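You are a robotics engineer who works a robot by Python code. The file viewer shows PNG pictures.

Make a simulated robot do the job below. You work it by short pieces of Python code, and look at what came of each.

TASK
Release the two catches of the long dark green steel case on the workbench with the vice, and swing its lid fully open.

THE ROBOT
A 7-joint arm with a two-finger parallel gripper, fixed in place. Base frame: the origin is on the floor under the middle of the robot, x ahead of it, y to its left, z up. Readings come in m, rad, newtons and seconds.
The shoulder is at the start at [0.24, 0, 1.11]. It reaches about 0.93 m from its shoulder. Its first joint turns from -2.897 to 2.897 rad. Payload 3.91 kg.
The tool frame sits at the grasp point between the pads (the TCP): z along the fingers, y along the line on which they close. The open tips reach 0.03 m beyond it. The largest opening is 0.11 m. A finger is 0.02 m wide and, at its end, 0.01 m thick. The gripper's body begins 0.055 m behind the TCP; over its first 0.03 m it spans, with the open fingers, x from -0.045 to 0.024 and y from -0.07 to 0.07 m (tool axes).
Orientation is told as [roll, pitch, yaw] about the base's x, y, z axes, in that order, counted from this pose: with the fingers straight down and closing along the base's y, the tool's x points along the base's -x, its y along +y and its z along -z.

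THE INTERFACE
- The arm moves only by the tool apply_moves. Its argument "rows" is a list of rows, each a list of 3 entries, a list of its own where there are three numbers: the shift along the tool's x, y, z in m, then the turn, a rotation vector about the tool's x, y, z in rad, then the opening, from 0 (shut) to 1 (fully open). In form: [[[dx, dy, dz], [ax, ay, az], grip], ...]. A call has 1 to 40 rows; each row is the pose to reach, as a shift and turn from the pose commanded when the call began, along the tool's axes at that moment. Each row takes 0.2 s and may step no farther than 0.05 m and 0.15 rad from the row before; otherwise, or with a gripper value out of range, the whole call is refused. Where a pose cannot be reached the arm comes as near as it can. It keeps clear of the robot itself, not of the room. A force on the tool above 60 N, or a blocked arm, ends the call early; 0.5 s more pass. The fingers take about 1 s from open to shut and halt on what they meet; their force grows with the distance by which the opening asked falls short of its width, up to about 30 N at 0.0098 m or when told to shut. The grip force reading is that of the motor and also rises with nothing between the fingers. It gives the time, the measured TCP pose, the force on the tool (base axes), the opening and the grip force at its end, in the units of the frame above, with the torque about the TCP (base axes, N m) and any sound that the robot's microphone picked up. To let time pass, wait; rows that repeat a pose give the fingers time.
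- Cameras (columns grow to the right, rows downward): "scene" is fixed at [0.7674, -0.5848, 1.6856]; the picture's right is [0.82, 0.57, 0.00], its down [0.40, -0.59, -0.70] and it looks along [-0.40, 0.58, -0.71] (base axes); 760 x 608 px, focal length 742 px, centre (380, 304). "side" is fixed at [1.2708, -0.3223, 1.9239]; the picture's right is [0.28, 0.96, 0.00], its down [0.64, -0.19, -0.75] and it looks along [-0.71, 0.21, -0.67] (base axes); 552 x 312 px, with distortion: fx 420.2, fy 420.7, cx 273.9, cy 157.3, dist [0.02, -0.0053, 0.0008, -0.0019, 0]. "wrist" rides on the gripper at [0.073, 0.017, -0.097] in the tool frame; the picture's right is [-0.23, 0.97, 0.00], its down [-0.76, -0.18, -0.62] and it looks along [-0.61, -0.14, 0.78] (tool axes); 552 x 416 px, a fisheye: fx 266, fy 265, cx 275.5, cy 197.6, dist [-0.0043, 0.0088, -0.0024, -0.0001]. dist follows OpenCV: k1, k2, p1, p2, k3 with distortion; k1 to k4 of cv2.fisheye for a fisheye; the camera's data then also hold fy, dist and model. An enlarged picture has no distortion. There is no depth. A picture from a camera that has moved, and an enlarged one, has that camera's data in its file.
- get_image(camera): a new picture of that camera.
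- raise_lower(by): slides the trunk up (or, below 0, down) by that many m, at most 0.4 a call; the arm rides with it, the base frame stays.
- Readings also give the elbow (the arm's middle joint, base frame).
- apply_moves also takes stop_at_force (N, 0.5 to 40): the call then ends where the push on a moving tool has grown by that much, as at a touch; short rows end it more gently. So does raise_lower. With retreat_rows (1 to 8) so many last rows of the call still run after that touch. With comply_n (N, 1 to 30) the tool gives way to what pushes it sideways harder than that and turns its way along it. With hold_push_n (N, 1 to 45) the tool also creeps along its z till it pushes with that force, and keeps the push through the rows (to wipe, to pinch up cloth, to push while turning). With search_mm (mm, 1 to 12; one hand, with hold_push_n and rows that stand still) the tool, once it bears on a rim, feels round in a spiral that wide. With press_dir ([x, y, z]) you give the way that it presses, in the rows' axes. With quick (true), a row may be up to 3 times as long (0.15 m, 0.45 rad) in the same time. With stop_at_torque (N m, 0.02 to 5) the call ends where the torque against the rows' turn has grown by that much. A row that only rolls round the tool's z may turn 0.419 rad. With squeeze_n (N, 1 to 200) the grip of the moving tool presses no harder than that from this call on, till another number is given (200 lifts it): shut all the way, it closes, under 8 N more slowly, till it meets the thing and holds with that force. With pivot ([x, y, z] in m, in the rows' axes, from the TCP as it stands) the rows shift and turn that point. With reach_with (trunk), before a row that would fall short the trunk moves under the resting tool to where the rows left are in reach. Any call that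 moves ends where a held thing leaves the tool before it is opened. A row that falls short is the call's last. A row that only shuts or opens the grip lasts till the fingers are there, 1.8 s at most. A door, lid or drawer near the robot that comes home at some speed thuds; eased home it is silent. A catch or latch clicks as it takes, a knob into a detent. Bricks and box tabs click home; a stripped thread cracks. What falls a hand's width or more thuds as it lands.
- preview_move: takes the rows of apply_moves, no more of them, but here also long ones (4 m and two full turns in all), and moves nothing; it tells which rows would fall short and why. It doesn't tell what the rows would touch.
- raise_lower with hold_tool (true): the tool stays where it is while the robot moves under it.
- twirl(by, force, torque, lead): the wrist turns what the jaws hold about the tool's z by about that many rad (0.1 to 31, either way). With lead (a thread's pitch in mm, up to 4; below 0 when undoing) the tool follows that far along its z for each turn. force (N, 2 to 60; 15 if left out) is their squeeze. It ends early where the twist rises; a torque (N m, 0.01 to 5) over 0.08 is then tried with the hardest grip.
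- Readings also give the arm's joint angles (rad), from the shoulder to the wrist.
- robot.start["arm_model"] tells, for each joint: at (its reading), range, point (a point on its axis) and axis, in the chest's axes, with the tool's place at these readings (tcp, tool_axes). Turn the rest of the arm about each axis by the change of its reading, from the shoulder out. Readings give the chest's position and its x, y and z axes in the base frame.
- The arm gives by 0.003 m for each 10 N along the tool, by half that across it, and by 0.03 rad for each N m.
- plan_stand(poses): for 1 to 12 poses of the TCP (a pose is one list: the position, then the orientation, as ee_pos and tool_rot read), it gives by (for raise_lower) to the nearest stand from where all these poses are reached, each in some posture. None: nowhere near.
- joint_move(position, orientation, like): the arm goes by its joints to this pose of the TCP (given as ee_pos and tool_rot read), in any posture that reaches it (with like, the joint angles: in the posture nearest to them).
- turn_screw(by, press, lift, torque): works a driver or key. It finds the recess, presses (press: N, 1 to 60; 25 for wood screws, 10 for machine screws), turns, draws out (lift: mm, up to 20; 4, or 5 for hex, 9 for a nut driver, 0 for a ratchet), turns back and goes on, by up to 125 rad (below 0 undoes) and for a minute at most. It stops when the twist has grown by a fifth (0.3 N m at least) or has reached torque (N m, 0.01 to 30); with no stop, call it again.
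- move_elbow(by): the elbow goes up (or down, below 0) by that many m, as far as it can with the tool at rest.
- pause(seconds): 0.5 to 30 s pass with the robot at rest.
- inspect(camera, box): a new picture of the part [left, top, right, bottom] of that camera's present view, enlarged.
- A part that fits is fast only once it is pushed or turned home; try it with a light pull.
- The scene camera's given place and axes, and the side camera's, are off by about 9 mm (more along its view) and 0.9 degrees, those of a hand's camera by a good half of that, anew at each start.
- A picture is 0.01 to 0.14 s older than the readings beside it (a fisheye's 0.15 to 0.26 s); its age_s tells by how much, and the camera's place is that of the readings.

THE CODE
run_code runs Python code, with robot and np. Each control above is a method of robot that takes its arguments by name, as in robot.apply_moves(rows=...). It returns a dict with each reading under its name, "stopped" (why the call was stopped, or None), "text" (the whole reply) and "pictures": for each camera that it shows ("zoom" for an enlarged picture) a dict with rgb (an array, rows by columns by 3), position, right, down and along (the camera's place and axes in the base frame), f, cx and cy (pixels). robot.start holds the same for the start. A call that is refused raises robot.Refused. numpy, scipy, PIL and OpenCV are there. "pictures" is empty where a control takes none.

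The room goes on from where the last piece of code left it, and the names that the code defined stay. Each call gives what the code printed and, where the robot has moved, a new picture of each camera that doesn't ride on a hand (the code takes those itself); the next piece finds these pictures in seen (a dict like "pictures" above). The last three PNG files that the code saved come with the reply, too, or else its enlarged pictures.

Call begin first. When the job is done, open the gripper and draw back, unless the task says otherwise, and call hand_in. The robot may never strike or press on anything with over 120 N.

Request:
begin()

```text
The code runs in /workdir/runs/start0.
time: 0.0
ee_pos: [0.4574, 0.1475, 1.2846]
tool_rot: [0.0, 0.0, 0.001]
force: [0.0, 0.4, 1.5]
ft_torque: [-0.03, 0.01, -0.02]
gripper_width: 0.1098
grip_force: 0.0
joint angles: [0.661, 2.093, -0.716, 1.948, -0.677, 2.011, -1.4]
elbow: [0.4903, -0.1661, 1.313]
trunk travel left (down, up): [-0.625, 0.057]
chest position: [0.1395, 0.0005, 1.1103]
chest axes: [[1.0, 0.0, 0.0], [0.0, 1.0, 0.0], [0.0, 0.0, 1.0]]
at 0 s; pictures: scene, side
```

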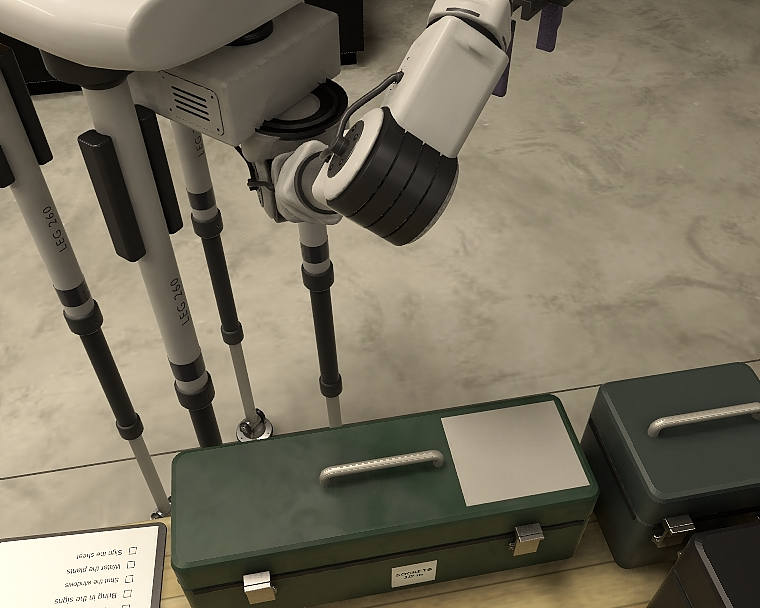

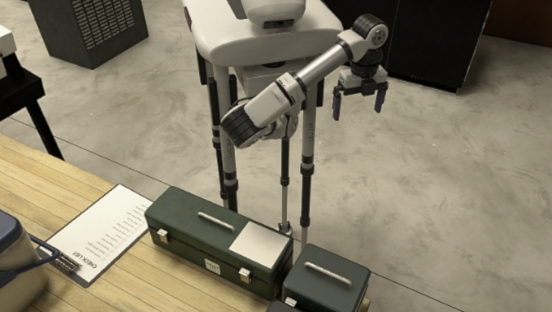

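```python
print(robot.start.keys())
print(robot.start['arm_model'])
for k,p in robot.start['pictures'].items():
    print(k,{a:b for a,b in p.items() if a!='rgb'})
from PIL import Image
r=robot.get_image(camera='wrist')
p=r['pictures']['wrist']
print({a:b for a,b in p.items() if a!='rgb'})
Image.fromarray(p['rgb']).resize((1104,832)).save('w.png')
r=robot.inspect(camera='scene',box=[150,370,620,608])
Image.fromarray(r['pictures']['zoom']['rgb']).save('z1.png')
r=robot.inspect(camera='side',box=[120,160,400,312])
Image.fromarray(r['pictures']['zoom']['rgb']).save('z2.png')
print(r['text'])
```

```text
dict_keys(['stopped', 'text', 'time', 'ee_pos', 'tool_rot', 'force', 'ft_torque', 'gripper_width', 'grip_force', 'joint angles', 'elbow', 'trunk travel left (down, up)', 'chest position', 'chest axes', 'pictures', 'arm_model'])
{'at': [0.66148, 2.09248, -0.71471, 1.94849, -0.67806, 2.00992, -1.39906], 'range': [[-2.86234, 2.86234], [-1.15192, 2.16421], [-2.56563, 2.56563], [0.03491, 2.56563], [-2.86234, 2.86234], [-2.00713, 2.00713], [-3.00197, 3.00197]], 'point': [[0.1, 0.0, 0.1], [0.1, 0.0, 0.0], [0.1739, -0.0575, 0.0538], [0.35, -0.1653, 0.2025], [0.3561, -0.0703, 0.2763], [0.3183, 0.1481, 0.3803], [0.3183, 0.1481, 0.3103]], 'axis': [[0.0, 0.0, -1.0], [-0.6143, -0.7891, 0.0], [0.6841, -0.5326, 0.4984], [-0.7217, -0.3953, 0.5682], [-0.1541, 0.892, 0.4248], [-0.9854, -0.1705, 0.0005], [-0.0004, -0.0005, -1.0]], 'slides': [False, False, False, False, False, False, False], 'tcp': [0.3182, 0.148, 0.1753], 'tool_axes': [[-1.0, 0.0004, 0.0004], [0.0004, 1.0, -0.0005], [-0.0004, -0.0005, -1.0]]}
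scene {'position': array([ 0.7674, -0.5848,  1.6856]), 'right': array([0.8231, 0.5679, 0.    ]), 'down': array([ 0.4046, -0.5865, -0.7016]), 'along': array([-0.3984,  0.5775, -0.7125]), 'f': 741.6, 'cx': 380.0, 'cy': 304.0, 'age_s': 0.064}
wrist {'position': array([0.3847, 0.1662, 1.3823]), 'right': array([ 0.228 ,  0.9737, -0.0016]), 'down': array([ 0.7614, -0.1772,  0.6236]), 'along': array([ 0.6069, -0.1435, -0.7818]), 'f': 266.0, 'cx': 275.5, 'cy': 197.6, 'fy': 265.0, 'dist': array([-0.0043,  0.0088, -0.0024, -0.0001]), 'model': 'fisheye', 'age_s': 0.229}
side {'position': array([ 1.2708, -0.3223,  1.9239]), 'right': array([0.2845, 0.9587, 0.    ]), 'down': array([ 0.6394, -0.1897, -0.7451]), 'along': array([-0.7143,  0.2119, -0.667 ]), 'f': 420.2, 'cx': 273.9, 'cy': 157.3, 'fy': 420.7, 'dist': array([ 0.02  , -0.0053,  0.0008, -0.0019,  0.    ]), 'model': 'radial', 'age_s': 0.056}
{'position': array([0.3847, 0.1662, 1.3823]), 'right': array([ 0.228 ,  0.9737, -0.0016]), 'down': array([ 0.7614, -0.1772,  0.6236]), 'along': array([ 0.6069, -0.1435, -0.7818]), 'f': 266.0, 'cx': 275.5, 'cy': 197.6, 'fy': 265.0, 'dist': array([-0.0043,  0.0088, -0.0024, -0.0001]), 'model': 'fisheye', 'age_s': 0.229}
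1.98 times; it has an f, cx and cy of its own
at 0 s; pictures: w.png, z1.png, z2.png
```

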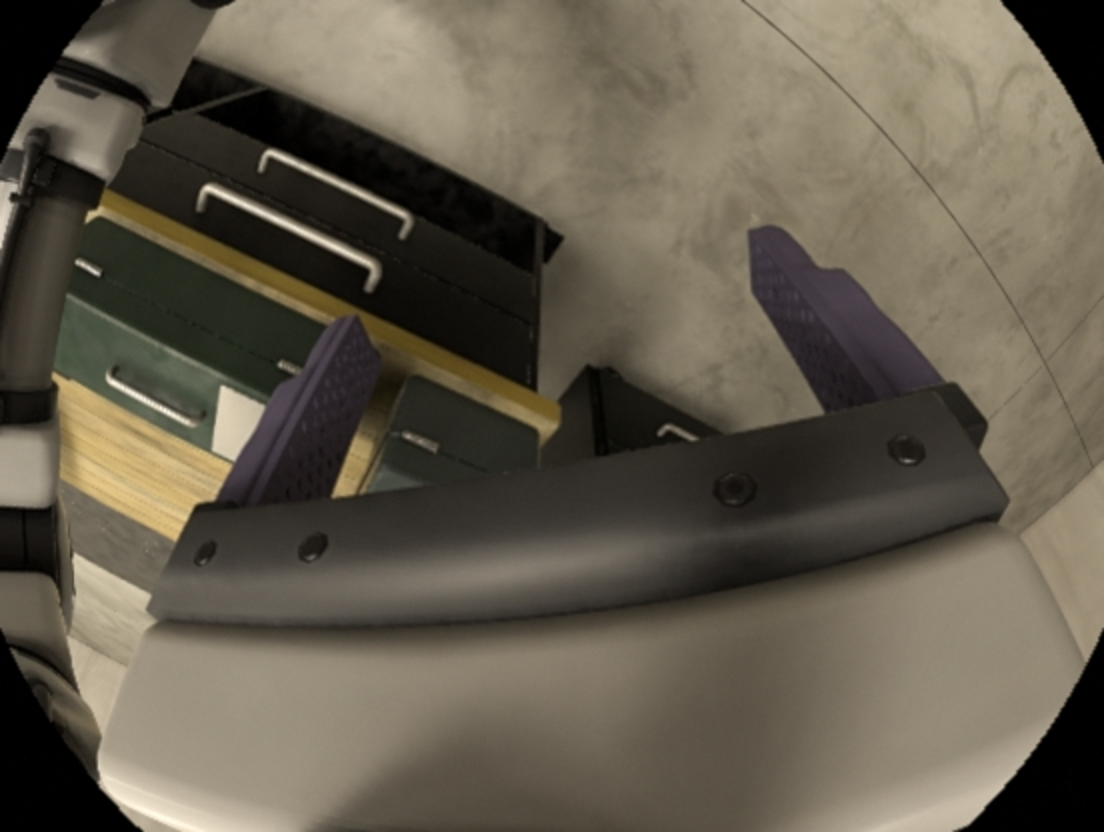

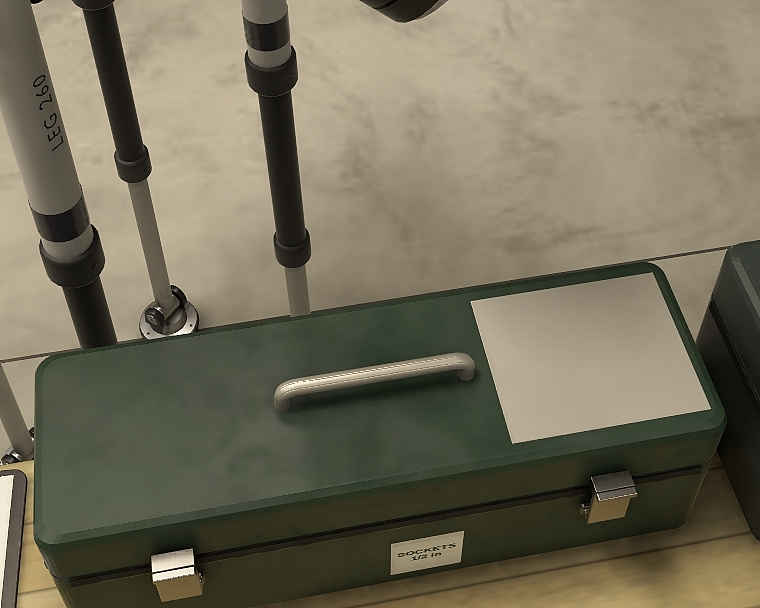

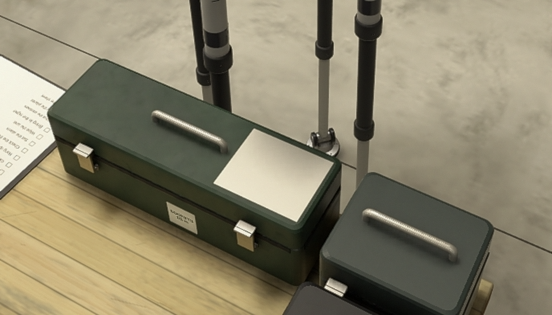

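```python
import cv2
def zoom(cam,box,name):
    r=robot.inspect(camera=cam,box=box)
    p=r['pictures']['zoom']
    Image.fromarray(p['rgb']).save(name)
    return p
za=zoom('scene',[215,545,305,608],'z1.png')
zb=zoom('scene',[480,495,580,575],'z2.png')
zc=zoom('scene',[420,380,620,530],'z3.png')
def ray(p,u,v):
    x=(u-p['cx'])/p['f']; y=(v-p['cy'])/p.get('fy',p['f'])
    if p.get('model')=='fisheye':
        K=np.array([[p['f'],0,p['cx']],[0,p['fy'],p['cy']],[0,0,1]])
        td=np.hypot(x,y); k=p['dist']; t=td
        for _ in range(10):
            t=td/(1+k[0]*t**2+k[1]*t**4+k[2]*t**6+k[3]*t**8)
        s=np.sin(t)/max(td,1e-9)
        d=p['right']*x*s+p['down']*y*s+p['along']*np.cos(t)
    else:
        if 'dist' in p:
            K=np.array([[p['f'],0,p['cx']],[0,p['fy'],p['cy']],[0,0,1]])
            x,y=cv2.undistortPoints(np.array([[[u,v]]],float),K,np.array(p['dist']))[0,0]
        d=p['right']*x+p['down']*y+p['along']
    return np.array(p['position']),d/np.linalg.norm(d)
def tri(*rays):
    A=np.zeros((3,3));b=np.zeros(3)
    for o,d in rays:
        M=np.eye(3)-np.outer(d,d);A+=M;b+=M@o
    X=np.linalg.solve(A,b)
    return X,[float(np.linalg.norm(np.cross(X-o,d))) for o,d in rays]
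def atz(r,z):
    o,d=r; return o+d*(z-o[2])/d[2]
S=robot.start['pictures']['scene'];D=robot.start['pictures']['side']
def sd(u,v): return (120+u/1.975,160+v/1.975)
for n,a,b in [('paper BL',(441,418),(254,128)),('paper BR',(553,401),(334,161)),('paper FR',(589,485),(298,221)),('paper FL',(466,506),(214,183)),('catchL',(257,581),(83,150)),('catchR',(528,531),(245,229))]:
    print(n,tri(ray(S,*a),ray(D,*sd(*b))))
```

```text
paper BL (array([ 0.56625895, -0.1800464 ,  1.05288577]), [0.007615732268473887, 0.0076157322684738795])
paper BR (array([ 0.65178579, -0.09574161,  1.05618448]), [0.0064092447813057715, 0.006409244781305789])
paper FR (array([ 0.72234021, -0.16436439,  1.05259615]), [0.005468496495875153, 0.005468496495875])
paper FL (array([ 0.63580858, -0.24945009,  1.04840676]), [0.006253691633335292, 0.006253691633335337])
catchL (array([ 0.50608973, -0.40653877,  1.01140341]), [0.005608366876829459, 0.005608366876829202])
catchR (array([ 0.69255456, -0.22369723,  1.01929234]), [0.00686387197615946, 0.0068638719761594455])
at 0 s; pictures: z1.png, z2.png, z3.png
```

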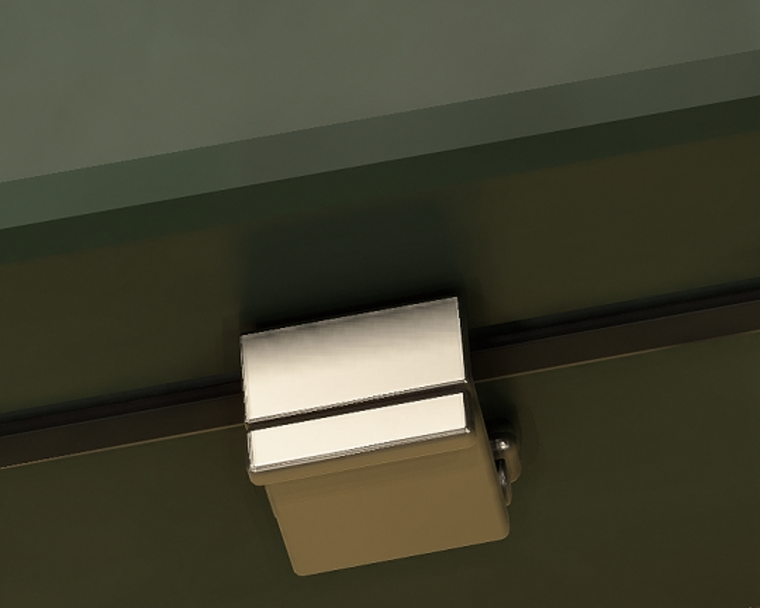

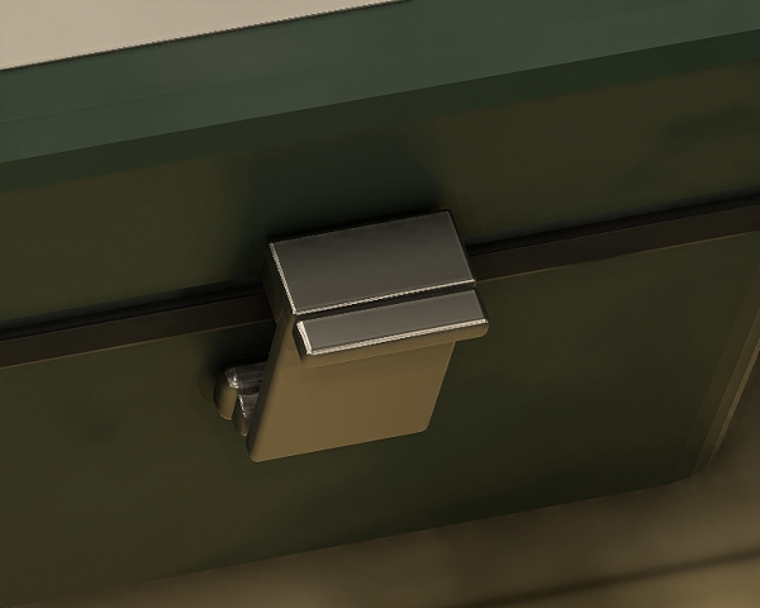

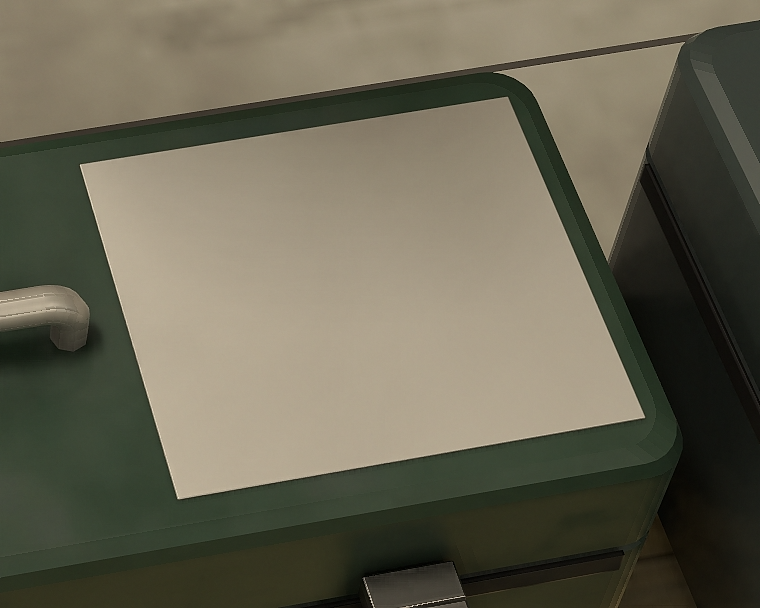

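```python
from scipy.spatial.transform import Rotation as Ro
np.set_printoptions(precision=4,suppress=True)
R0=np.diag([-1.,1,-1])
def rpy2R(r): return Ro.from_euler('xyz',r).as_matrix()@R0
def R2rpy(R): return Ro.from_matrix(R@R0.T).as_euler('xyz')
AM=robot.start['arm_model']
def fk(q,chest):
    R=np.eye(3);t=np.zeros(3);pts=[]
    for i in range(7):
        a=np.array(AM['axis'][i]);a/=np.linalg.norm(a);p=np.array(AM['point'][i])
        pts.append(R@p+t+chest)
        Ri=Ro.from_rotvec(a*(q[i]-AM['at'][i])).as_matrix()
        t=t+R@(p-Ri@p);R=R@Ri
    return R@np.array(AM['tcp'])+t+chest, R@np.array(AM['tool_axes']).T, np.array(pts)
st=robot.start
print(fk(st['joint angles'],np.array(st['chest position'])))
for n,a in [('BL',(174,456)),('BR',(556,393)),('FR',(598,492)),('FL',(172,568)),('hL',(325,475)),('hR',(440,456))]:
    print(n,atz(ray(S,*a),1.052))
for n,a,b in [('hL',(325,486),(157,124)),('hR',(439,467),(224,153)),('botFR',(572,558),(285,298))]:
    print(n,tri(ray(S,*a),ray(D,*sd(*b))))
# clipboard corner
print(tri(ray(S,164,524),ray(D,153,201)))
for pos,rpy in [([0.62,-0.28,1.32],[0,0,2.356]),([0.62,-0.28,1.32],[0,0,-0.785]),([0.66,-0.36,1.2],[0,0,2.356])]:
    print(robot.plan_stand(poses=[pos+rpy])['text'])
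```

```text
(array([0.4577, 0.1484, 1.2855]), array([[-1.    , -0.0006, -0.0016],
       [-0.0005,  1.    , -0.0026],
       [ 0.0016, -0.0026, -1.    ]]), array([[ 0.2395,  0.0005,  1.2103],
       [ 0.2395,  0.0005,  1.1103],
       [ 0.3134, -0.0569,  1.1641],
       [ 0.4895, -0.1646,  1.3129],
       [ 0.4957, -0.0695,  1.3866],
       [ 0.4581,  0.149 ,  1.4905],
       [ 0.458 ,  0.1488,  1.4205]]))
BL [ 0.3648 -0.3632  1.052 ]
BR [ 0.6445 -0.0743  1.052 ]
FR [ 0.7291 -0.1608  1.052 ]
FL [ 0.4479 -0.4469  1.052 ]
hL [ 0.502  -0.2948  1.052 ]
hR [ 0.5832 -0.2124  1.052 ]
hL (array([ 0.5083, -0.303 ,  1.0353]), [0.0070240017182420615, 0.007024001718242029])
hR (array([ 0.5926, -0.2273,  1.0477]), [0.006494215697409663, 0.006494215697409624])
botFR (array([ 0.7399, -0.1822,  0.9277]), [0.015362706789715201, 0.015362706789715134])
(array([ 0.4069, -0.4195,  1.0438]), [0.000813139039017327, 0.0008131390390175887])
by: None
by: None
by: 0.0
at 0 s; pictures: scene, side
```

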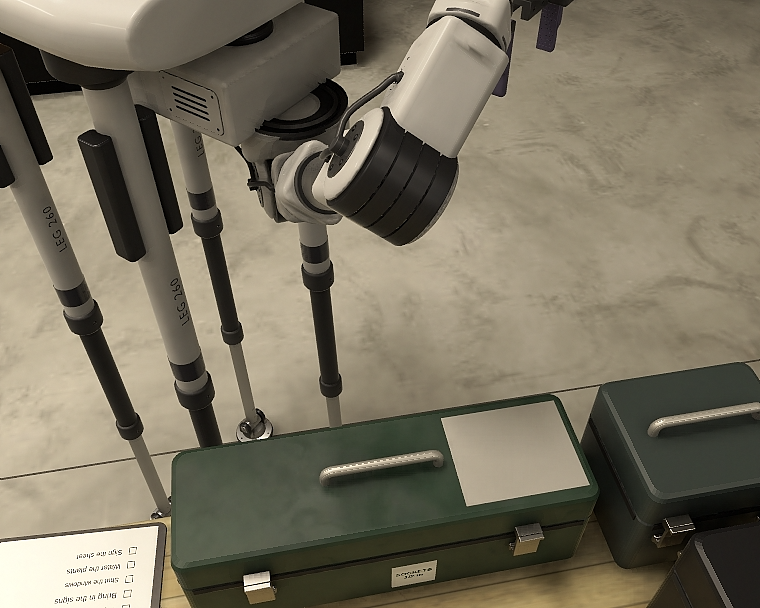

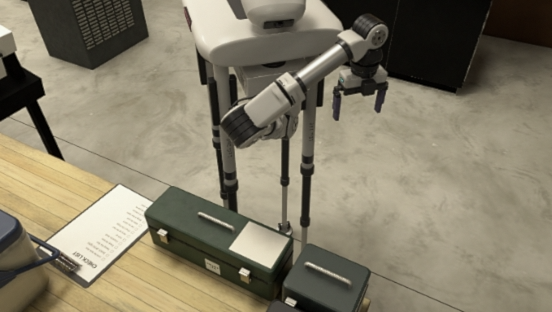

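```python
from scipy.optimize import least_squares
LO=np.array(AM['range'])[:,0];HI=np.array(AM['range'])[:,1]
def ik(pos,R,q0,chest,w=0.01):
    def f(q):
        p,Rq,_=fk(q,chest)
        return np.r_[(p-pos)*10,Ro.from_matrix(Rq@R.T).as_rotvec()*2,w*(q-q0)]
    s=least_squares(f,np.clip(q0,LO+1e-3,HI-1e-3),bounds=(LO,HI))
    e=f(s.x)
    return s.x,np.linalg.norm(e[:3])/10,np.linalg.norm(e[3:6])/2
def ikall(pos,R,chest,n=20,seed=0):
    rg=np.random.default_rng(seed);out=[]
    for i in range(n):
        q0=rg.uniform(LO,HI)
        q,ep,er=ik(np.array(pos),R,q0,chest,0.001)
        if ep<0.002 and er<0.01: out.append(q)
    return out
chest=np.array(st['chest position'])
q0=np.array(st['joint angles'])
for pos,rpy in [([0.66,-0.36,1.2],[0,0,2.356]),([0.66,-0.36,1.2],[0,0,-0.785]),([0.52,-0.42,1.03],[0,0,2.356])]:
    print(pos,rpy)
    print('near',ik(np.array(pos),rpy2R(rpy),q0,chest))
    for q in ikall(pos,rpy2R(rpy),chest,12):
        print(q,fk(q,chest)[2][3])
```

```text
[0.66, -0.36, 1.2] [0, 0, 2.356]
near (array([ 0.0455,  1.9204,  1.2132,  1.2381,  1.3297,  2.0071, -0.6156]), np.float64(1.0225998618118905e-05), np.float64(4.54168797441797e-05))
[ 0.0454  1.9206  1.2136  1.2381  1.3293  2.0069 -0.6155] [ 0.5716 -0.0477  1.2453]
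[ 1.3721  1.9204 -1.2132  1.238  -1.3297  2.0071  0.769 ] [ 0.3378 -0.3204  1.2452]
[ 1.3721  1.9204 -1.2132  1.238  -1.3297  2.0071  0.769 ] [ 0.3378 -0.3204  1.2452]
[ 1.3721  1.9204 -1.2132  1.238  -1.3297  2.0071  0.769 ] [ 0.3378 -0.3204  1.2452]
[ 1.372   1.9205 -1.2134  1.238   1.8119 -2.0071 -2.3725] [ 0.3379 -0.3204  1.2452]
[ 0.0455  1.9204  1.2132  1.2381  1.3297  2.0071 -0.6155] [ 0.5716 -0.0477  1.2452]
[ 1.4257  2.1642 -1.5409  1.2381 -1.01    1.7782  0.6671] [ 0.3175 -0.2891  1.3125]
[ 1.4257  2.1642 -1.5409  1.2381 -1.01    1.7782  0.6671] [ 0.3175 -0.2891  1.3125]
[0.66, -0.36, 1.2] [0, 0, -0.785]
near (array([ 1.3718,  1.9204, -1.2133,  1.2376, -1.3299,  2.0071, -2.3733]), np.float64(6.975694428084647e-06), np.float64(3.0318562108615252e-05))
[-0.0076  2.1642  1.5416  1.2372 -2.1317 -1.7783 -0.5136] [ 0.5376 -0.0325  1.3124]
[ 0.0458  1.9205  1.2137  1.2372 -1.8118 -2.0071 -0.6155] [ 0.5716 -0.0478  1.2452]
[-0.0078  2.1642  1.5413  1.2376  1.0099  1.7782  2.6278] [ 0.5376 -0.0324  1.3124]
[ 0.0134  2.0206  1.348   1.2372 -1.9459 -1.9076 -0.5813] [ 0.5598 -0.0382  1.2738]
[ 1.3718  1.9205 -1.2133  1.2375 -1.3299  2.0071 -2.3733] [ 0.3379 -0.3203  1.2452]
[ 1.4082  2.0371 -1.3696  1.2376 -1.1743  1.8919 -2.4142] [ 0.3252 -0.3081  1.2784]
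[ 1.4252  2.1642 -1.5412  1.2376 -1.01    1.7783 -2.4752] [ 0.3176 -0.2891  1.3125]
[ 0.0458  1.9205  1.2137  1.2372 -1.8118 -2.0071 -0.6155] [ 0.5716 -0.0478  1.2452]
[ 1.4195  2.0984 -1.4516  1.2376 -1.0949  1.8356 -2.4416] [ 0.3207 -0.2996  1.2952]
[0.52, -0.42, 1.03] [0, 0, 2.356]
near (array([ 1.4523,  2.1642, -2.5656,  1.1366, -2.8623, -1.5529, -3.002 ]), np.float64(0.0676888673716654), np.float64(0.9516498108944338))
[ 0.187   1.4585  1.1455  1.7307  1.6207  2.0071 -1.0968] [ 0.5866 -0.0979  1.0844]
[ 1.7781  1.4586 -1.1455  1.7307  1.5208 -2.0071 -2.4388] [ 0.197  -0.3578  1.0845]
[ 1.7783  1.4586 -1.1453  1.7306 -1.6208  2.0071  0.7026] [ 0.1969 -0.3578  1.0845]
[ 1.7782  1.4586 -1.1453  1.7306 -1.6208  2.0071  0.7026] [ 0.1969 -0.3578  1.0845]
[ 1.7781  1.4587 -1.1455  1.7307  1.5209 -2.0071 -2.4388] [ 0.197  -0.3578  1.0845]
[ 0.187   1.4585  1.1454  1.7307  1.6207  2.0071 -1.0968] [ 0.5866 -0.0979  1.0844]
[ 1.8601  2.1642 -1.7669  1.7307 -0.9963  1.3196  0.5215] [ 0.1865 -0.2991  1.3059]
[ 1.8756  2.08   -1.6861  1.7306 -1.0784  1.393   0.5658] [ 0.178  -0.3117  1.2823]
at 0 s; pictures: none, as the robot has not moved
```

```python
Z=np.array([0,0,1.])
U=np.array([0.699,0.715,0]);N=np.array([0.715,-0.699,0])
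last=dict(robot.start)
def upd(r):
    global last
    for k in r:
        if k!='pictures': last[k]=r[k]
    return r
def cur(): return np.array(last['ee_pos']),rpy2R(last['tool_rot'])
def mkR(z,x):
    z=np.array(z,float);z/=np.linalg.norm(z);x=np.array(x,float);x=x-z*(x@z);x/=np.linalg.norm(x)
    return np.c_[x,np.cross(z,x),z]
GR=1.0
def rows_to(wps,grip=None,step=0.03,astep=0.1,base=None):
    p0,Rb=base if base is not None else cur()
    g=GR if grip is None else grip
    rows=[];pa,Ra=p0,Rb
    for pb,Rc in wps:
        pb=np.array(pb,float)
        rv=Ro.from_matrix(Ra.T@Rc).as_rotvec()
        k=max(1,int(np.ceil(max(np.linalg.norm(pb-pa)/step,np.linalg.norm(rv)/astep))))
        for i in range(1,k+1):
            p=pa+(pb-pa)*i/k;R=Ra@Ro.from_rotvec(rv*i/k).as_matrix()
            rows.append([(Rb.T@(p-p0)).tolist(),Ro.from_matrix(Rb.T@R).as_rotvec().tolist(),float(g)])
        pa,Ra=pb,Rc
    return rows
def show(r):
    print('stop',r['stopped'],'| pos',np.array(r['ee_pos']),'rpy',np.array(r['tool_rot']),'F',r['force'],'T',r['ft_torque'],'w',r['gripper_width'],'gf',r['grip_force'],'\n   q',r['joint angles'],'elbow',r['elbow'],'chest',r['chest position'])
    for l in r['text'].split('\n'):
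        if not any(l.startswith(s) for s in ['time','ee_pos','tool_rot','force:','ft_torque','gripper_width','grip_force','joint angles','elbow','trunk travel','chest']): print('   >',l)
def go(wps,grip=None,step=0.03,astep=0.1,hold=0,**kw):
    global GR
    if grip is not None: GR=grip
    rows=rows_to(wps,GR,step,astep)
    rows+= [rows[-1]]*hold
    r=upd(robot.apply_moves(rows=rows,**kw));show(r);return r
def prev(wps,step=0.03,astep=0.1):
    print(robot.preview_move(rows=rows_to(wps,GR,step,astep))['text'])
def wrist(name='w.png',s=2):
    p=robot.get_image(camera='wrist')['pictures']['wrist']
    Image.fromarray(p['rgb']).resize((552*s,416*s),Image.LANCZOS).save(name)
    return p
Rl=mkR(N*0.75-Z*0.66,-N)
pl=np.array([0.66,-0.25,1.40])
print(ik(pl,Rl,q0,chest))
prev([(pl,Rl)])
```

```text
(array([ 1.4941,  2.1596, -0.852 ,  1.6285, -1.6638,  1.7733, -2.1165]), np.float64(3.642491882032868e-06), np.float64(2.2964824361309882e-05))
would fall short: row 3, 4, 5, 6, 7, 8, 9, 10, 11, 12, 13, 14, 15, 16 (row 3: joint 2, 6 at its end (1 is at the shoulder); short by 0.028 m and 0.07 rad; another posture of the arm reaches the last pose; with reach_with the robot looks for a place from which the rows are in reach)
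at 0 s; pictures: scene, side
```

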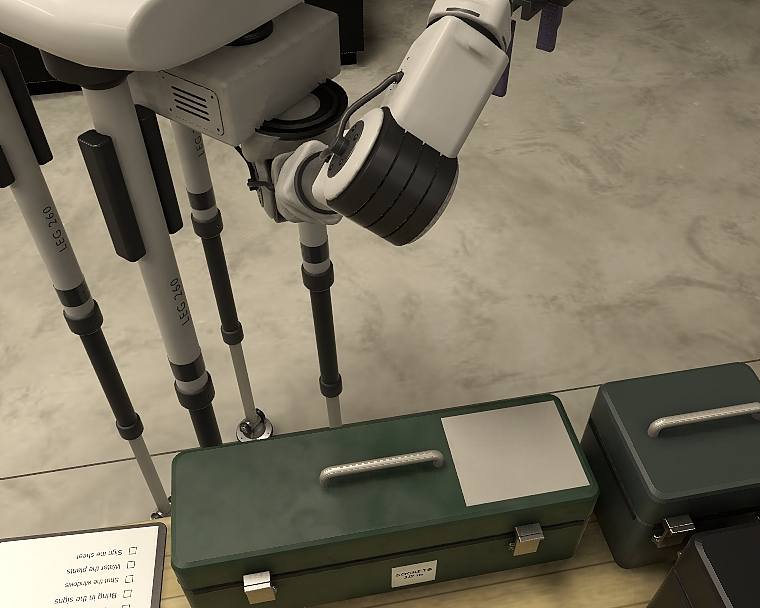

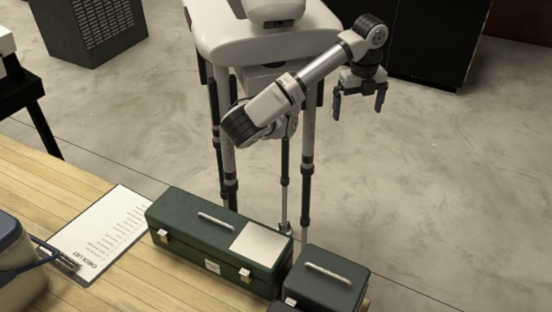

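```python
ql=np.array([1.4941,2.12,-0.852,1.6285,-1.6638,1.7733,-2.1165])
for s in np.linspace(0,1,6):
    p,R,pts=fk(q0+(ql-q0)*s,chest);print(p,pts[3],pts[5])
def jm(p,R,like):
    r=upd(robot.joint_move(position=list(map(float,p)),orientation=R2rpy(R).tolist(),like=list(map(float,like))));show(r);return r
jm(pl,Rl,ql)
w1=wrist()
Image.fromarray(w1['rgb'][::-1,::-1]).resize((1104,832),Image.LANCZOS).save('w.png')
```

```text
[0.4577 0.1484 1.2855] [ 0.4895 -0.1646  1.3129] [0.4581 0.149  1.4905]
[0.5319 0.1169 1.2975] [ 0.4587 -0.2027  1.314 ] [0.5008 0.1047 1.4998]
[0.6001 0.0559 1.3142] [ 0.4221 -0.2352  1.315 ] [0.5341 0.0493 1.5082]
[ 0.6506 -0.0326  1.3353] [ 0.3808 -0.2613  1.316 ] [ 0.555  -0.0152  1.5158]
[ 0.6733 -0.1418  1.3602] [ 0.3359 -0.2802  1.317 ] [ 0.5613 -0.0858  1.5225]
[ 0.6609 -0.2612  1.3886] [ 0.2886 -0.2915  1.318 ] [ 0.5513 -0.1591  1.5285]
Traceback (most recent call last):
  File "code6", line 6, in <module>
    jm(pl,Rl,ql)
    ~~^^^^^^^^^^
  File "code6", line 5, in jm
    r=upd(robot.joint_move(position=list(map(float,p)),orientation=R2rpy(R).tolist(),like=list(map(float,like))));show(r);return r
          ~~~~~~~~~~~~~~~~^^^^^^^^^^^^^^^^^^^^^^^^^^^^^^^^^^^^^^^^^^^^^^^^^^^^^^^^^^^^^^^^^^^^^^^^^^^^^^^^^^^^^^
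Refused: it found no way there; nothing moved
at 0 s; pictures: scene, side
```

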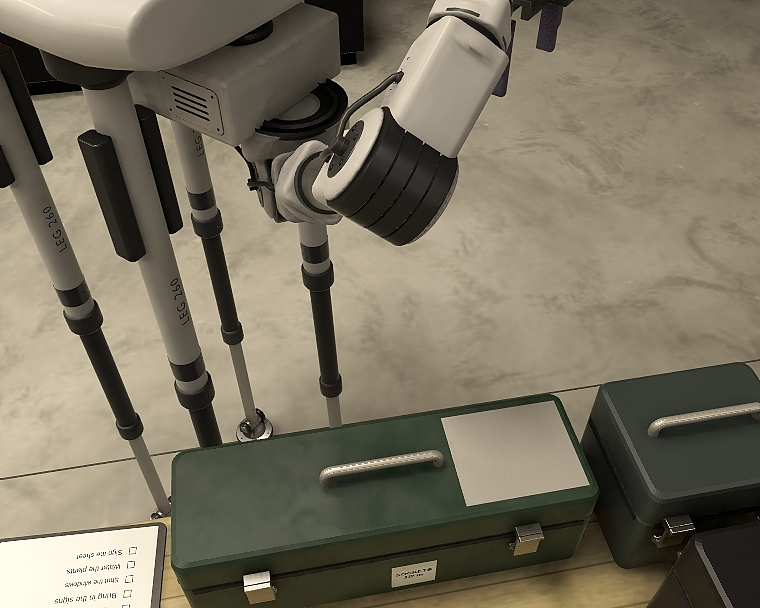

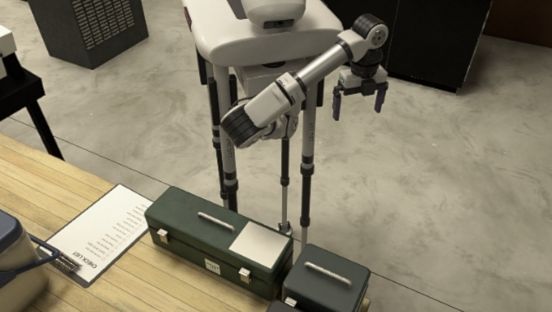

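```python
def jpath(qa,qb,n=10,ch=None):
    ch=np.array(last['chest position']) if ch is None else ch
    return [fk(qa+(qb-qa)*s,ch)[:2] for s in np.linspace(0,1,n+1)[1:]]
pl=np.array([0.76,-0.28,1.30])
qs=np.array([1.2,1.95,-0.9,1.3,-1.4,1.6,-2.1])
ql,e1,e2=ik(pl,Rl,qs,chest);print(ql,e1,e2,fk(ql,chest)[2])
w=jpath(q0,ql,10)
for p,R in w: print(p)
prev(w,0.04,0.12)
```

```text
[ 1.3455  2.0663 -1.1486  1.6033 -1.8147  1.5694 -2.0494] 1.5518491006465774e-06 1.7339693761904883e-05 [[ 0.2395  0.0005  1.2103]
 [ 0.2395  0.0005  1.1103]
 [ 0.2607 -0.0921  1.1616]
 [ 0.3401 -0.2943  1.2942]
 [ 0.4446 -0.2756  1.3511]
 [ 0.65   -0.1724  1.4354]
 [ 0.6876 -0.2092  1.3892]]
[0.5018 0.1433 1.2842]
[0.5477 0.1292 1.2833]
[0.5934 0.1057 1.2829]
[0.637  0.0726 1.2831]
[0.6766 0.0303 1.2838]
[ 0.7105 -0.0204  1.2853]
[ 0.7369 -0.0784  1.2875]
[ 0.7545 -0.1422  1.2907]
[ 0.7624 -0.21    1.2948]
[ 0.76 -0.28  1.3 ]
every row is in reach
at 0 s; pictures: scene, side
```

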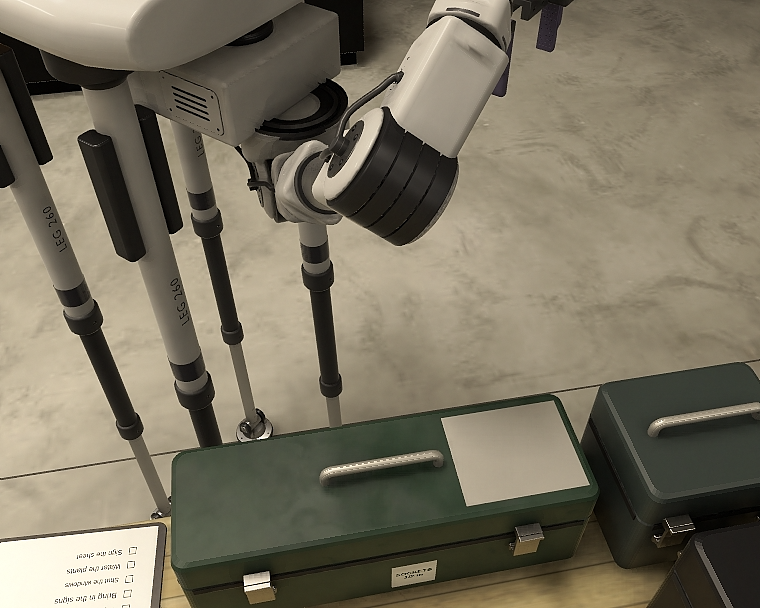

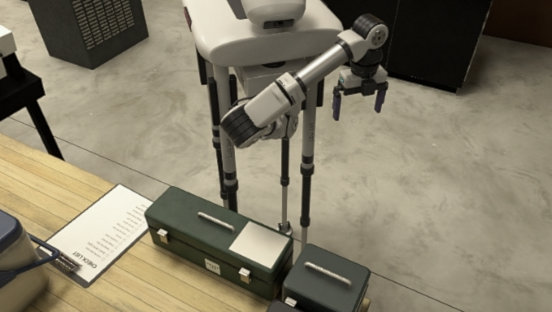

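```python
go(w,step=0.04,astep=0.12,hold=2)
w1=wrist()
Image.fromarray(w1['rgb'][::-1,::-1]).resize((1104,832),Image.LANCZOS).save('w.png')
```

```text
stop None | pos [ 0.7603 -0.2822  1.3007] rpy [-0.005 -0.85  -0.765] F [0.9, 0.8, 0.9] T [-0.02, 0.0, 0.02] w 0.1098 gf 0.1 
   q [1.283, 1.955, -1.054, 1.602, -1.939, 1.688, -2.094] elbow [0.3652, -0.3067, 1.2638] chest [0.1399, -0.0004, 1.1111]
   > mean force: [0.53, -0.29, -0.04]
   > joints allow a turn about the tool's z of: [5.236, -0.873]
at 5 s; pictures: scene, side, w.png
```

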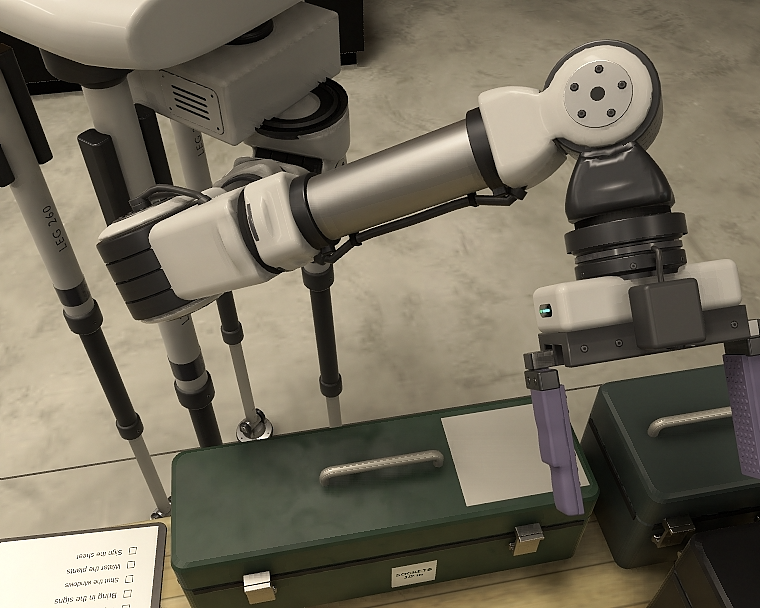

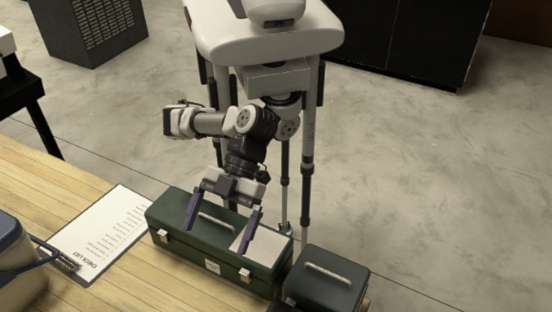

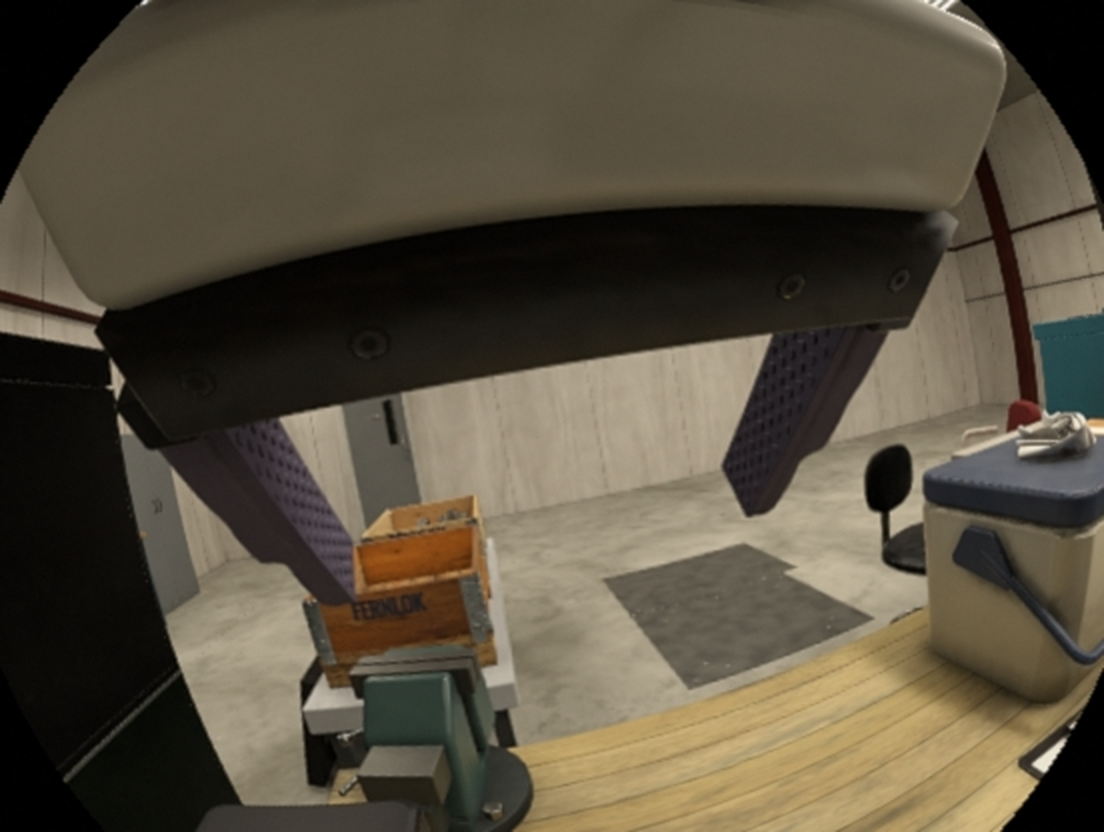

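```python
chest=np.array(last['chest position'])
qa=np.array(last['joint angles'])
Rd=mkR(-Z,N)
pt=np.array([0.645,-0.355,1.15])
qb,e1,e2=ik(pt,Rd,np.array([1.4,2.05,-1.4,1.3,-1.1,1.7,0.7]),chest);print(qb,e1,e2,fk(qb,chest)[2][3])
w=jpath(qa,qb,10)
for p,R in w: print(p,R[:,2])
print(len(rows_to(w,1,0.04,0.12)))
prev(w,0.04,0.12)
```

```text
[ 1.5128  2.0455 -1.4556  1.4249 -1.1111  1.7391  0.7536] 9.125943664574336e-07 3.8352564676274745e-06 [ 0.2934 -0.3161  1.2793]
[ 0.7535 -0.2911  1.2799] [ 0.4785 -0.4968 -0.7241]
[ 0.745  -0.3004  1.2598] [ 0.4176 -0.4626 -0.782 ]
[ 0.735  -0.3093  1.2409] [ 0.3558 -0.4226 -0.8336]
[ 0.724  -0.3176  1.2234] [ 0.2941 -0.3768 -0.8783]
[ 0.7119 -0.3252  1.2073] [ 0.2341 -0.3255 -0.9161]
[ 0.6992 -0.3323  1.1928] [ 0.177  -0.2688 -0.9468]
[ 0.6859 -0.3388  1.1798] [ 0.1239 -0.2072 -0.9704]
[ 0.6723 -0.3447  1.1683] [ 0.0761 -0.1414 -0.987 ]
[ 0.6587 -0.3501  1.1584] [ 0.0345 -0.0721 -0.9968]
[ 0.645 -0.355  1.15 ] [-0.  0. -1.]
30
would fall short: row 30 (row 30: joint 7 at its end (1 is at the shoulder); short by 0.0 m and 2.321 rad; another posture of the arm reaches the last pose; with reach_with the robot looks for a place from which the rows are in reach)
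at 5 s; pictures: scene, side
```

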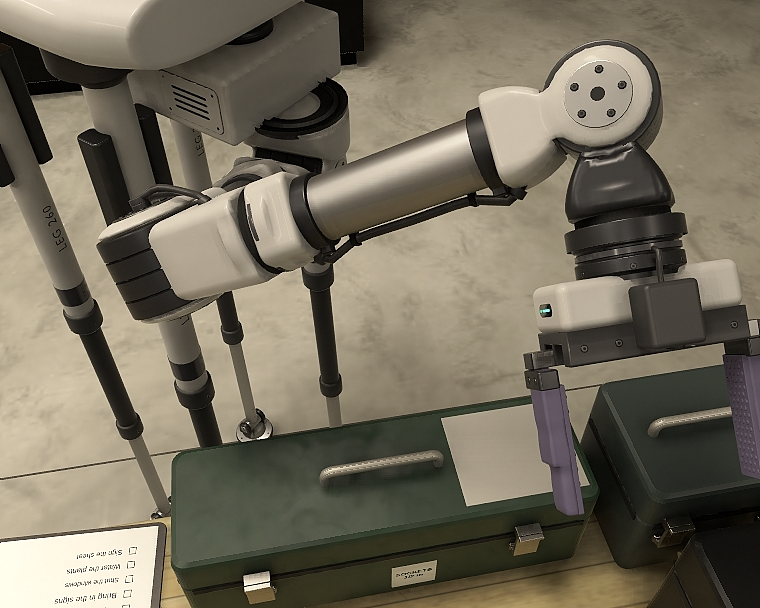

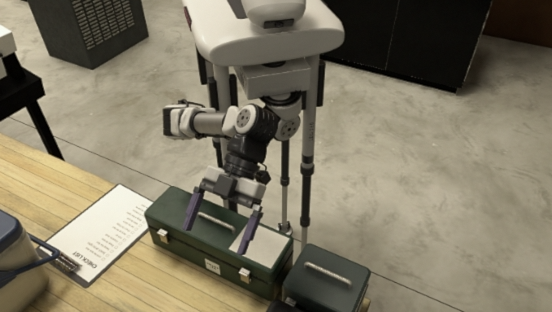

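```python
go(w[:5],step=0.04,astep=0.12,hold=1)
go(w[5:],step=0.04,astep=0.12,hold=3)
w2=wrist()
```

```text
stop None | pos [ 0.7113 -0.323   1.2068] rpy [ 0.401 -0.084 -2.33 ] F [0.7, -0.1, -0.5] T [-0.03, -0.01, 0.0] w 0.1098 gf 0.1 
   q [1.349, 1.89, -1.141, 1.513, -1.651, 1.84, -0.663] elbow [0.3458, -0.3191, 1.2365] chest [0.1397, 0.0009, 1.1096]
   > joints allow a turn about the tool's z of: [3.665, -2.269]
stop None | pos [ 0.6476 -0.3544  1.1512] rpy [-0.006  0.003  2.368] F [0.2, 0.2, 0.3] T [0.01, 0.05, 0.01] w 0.1098 gf 0.1 
   q [1.48, 1.902, -1.293, 1.419, -1.267, 1.874, 0.808] elbow [0.3054, -0.3353, 1.2349] chest [0.1397, 0.0008, 1.1092]
   > mean force: [0.18, -0.55, 0.23]
   > joints allow a turn about the tool's z of: [0.873, -3.84]
at 12 s; pictures: scene, side, w.png
```

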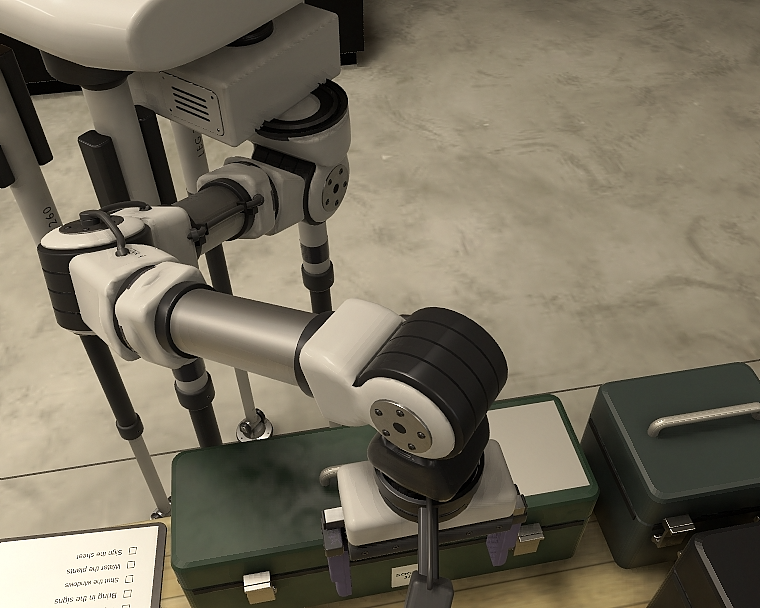

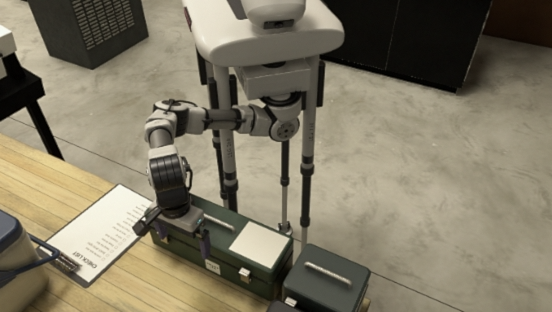

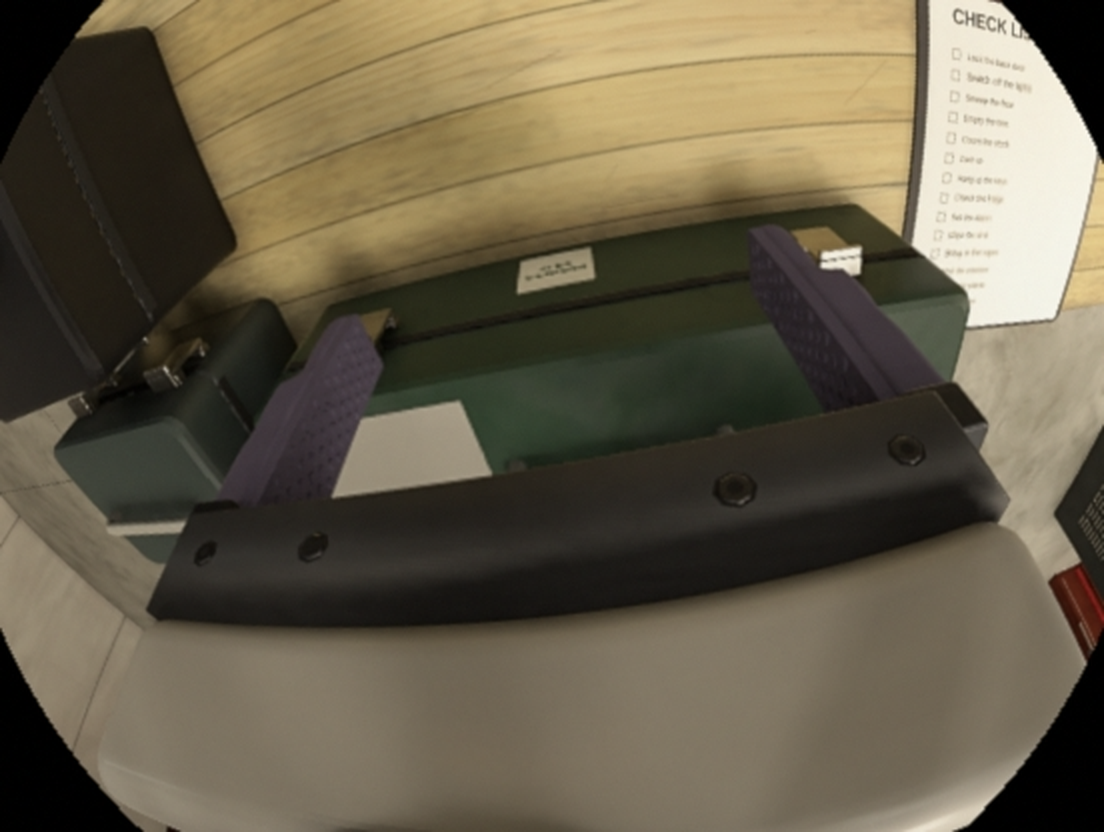

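```python
def P(u,n,z): return U*u+N*n+Z*z
def C(p): p=np.array(p);return np.array([p@U,p@N,p[2]])
print(C(last['ee_pos']))
go([(P(0.063,0.68,1.10),Rd)],hold=4)
print(C(last['ee_pos']))
w3=wrist()
z3=zoom('wrist',[215,90,335,210],'z1.png')
print({a:b for a,b in z3.items() if a!='rgb'},z3['rgb'].shape)
```

```text
[0.1993 0.7108 1.1512]
stop None | pos [ 0.5293 -0.4307  1.099 ] rpy [0.003 0.001 2.369] F [-1.0, 0.0, -0.4] T [-0.02, 0.02, -0.01] w 0.1098 gf 0.1 
   q [1.817, 1.848, -1.337, 1.595, -1.286, 1.789, 0.614] elbow [0.1905, -0.3435, 1.2176] chest [0.1398, 0.0013, 1.1111]
   > mean force: [-0.11, -0.1, -0.06]
   > joints allow a turn about the tool's z of: [1.222, -3.665]
[0.062  0.6795 1.099 ]
{'position': array([ 0.5683, -0.4935,  1.1981]), 'right': array([-0.8422, -0.5392,  0.0024]), 'down': array([-0.4207,  0.6599,  0.6226]), 'along': array([-0.3374,  0.5232, -0.7825]), 'f': 1133.7, 'cx': 278.3, 'cy': 497.4, 'age_s': 0.233} (552, 552, 3)
at 14 s; pictures: scene, side, w.png, z1.png
```

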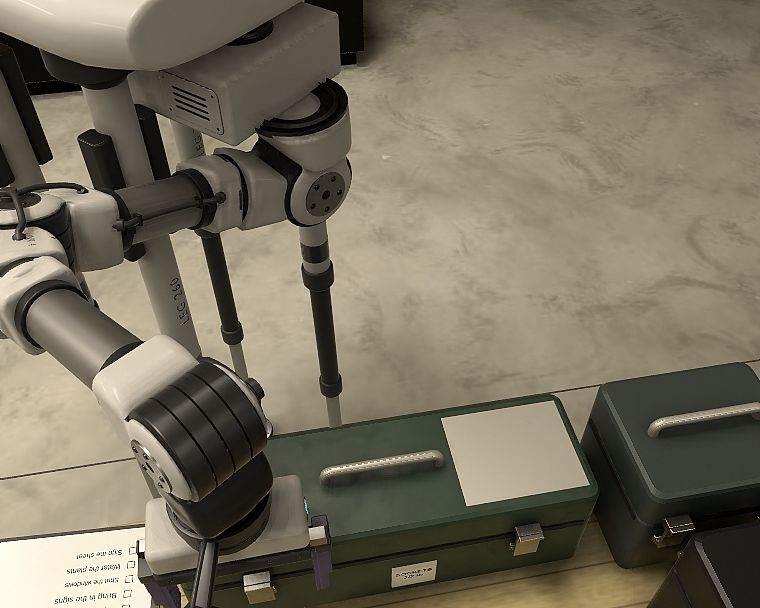

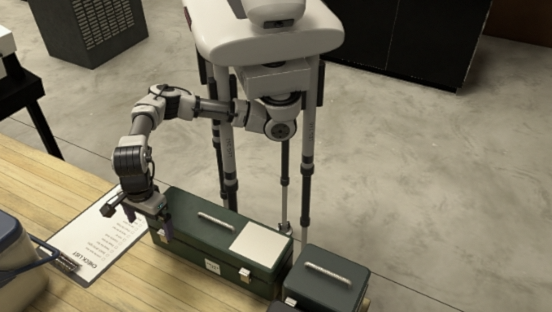

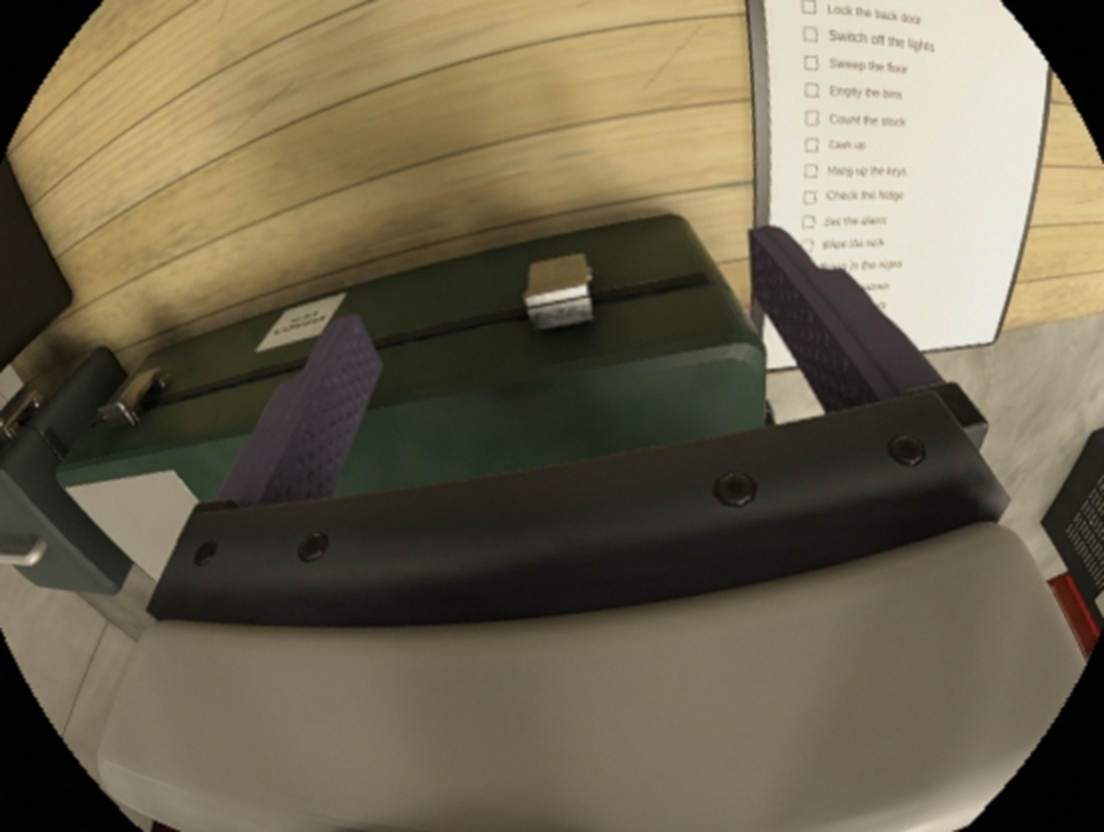

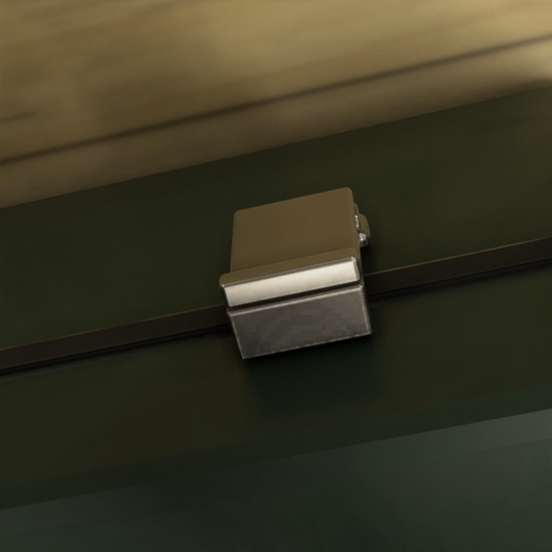

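```python
z4=zoom('wrist',[40,172,92,224],'z1.png')
z5=zoom('side',[230,258,262,290],'z2.png')
z6=zoom('scene',[640,500,720,564],'z3.png')
```

```text
at 14 s; pictures: z1.png, z2.png, z3.png
```

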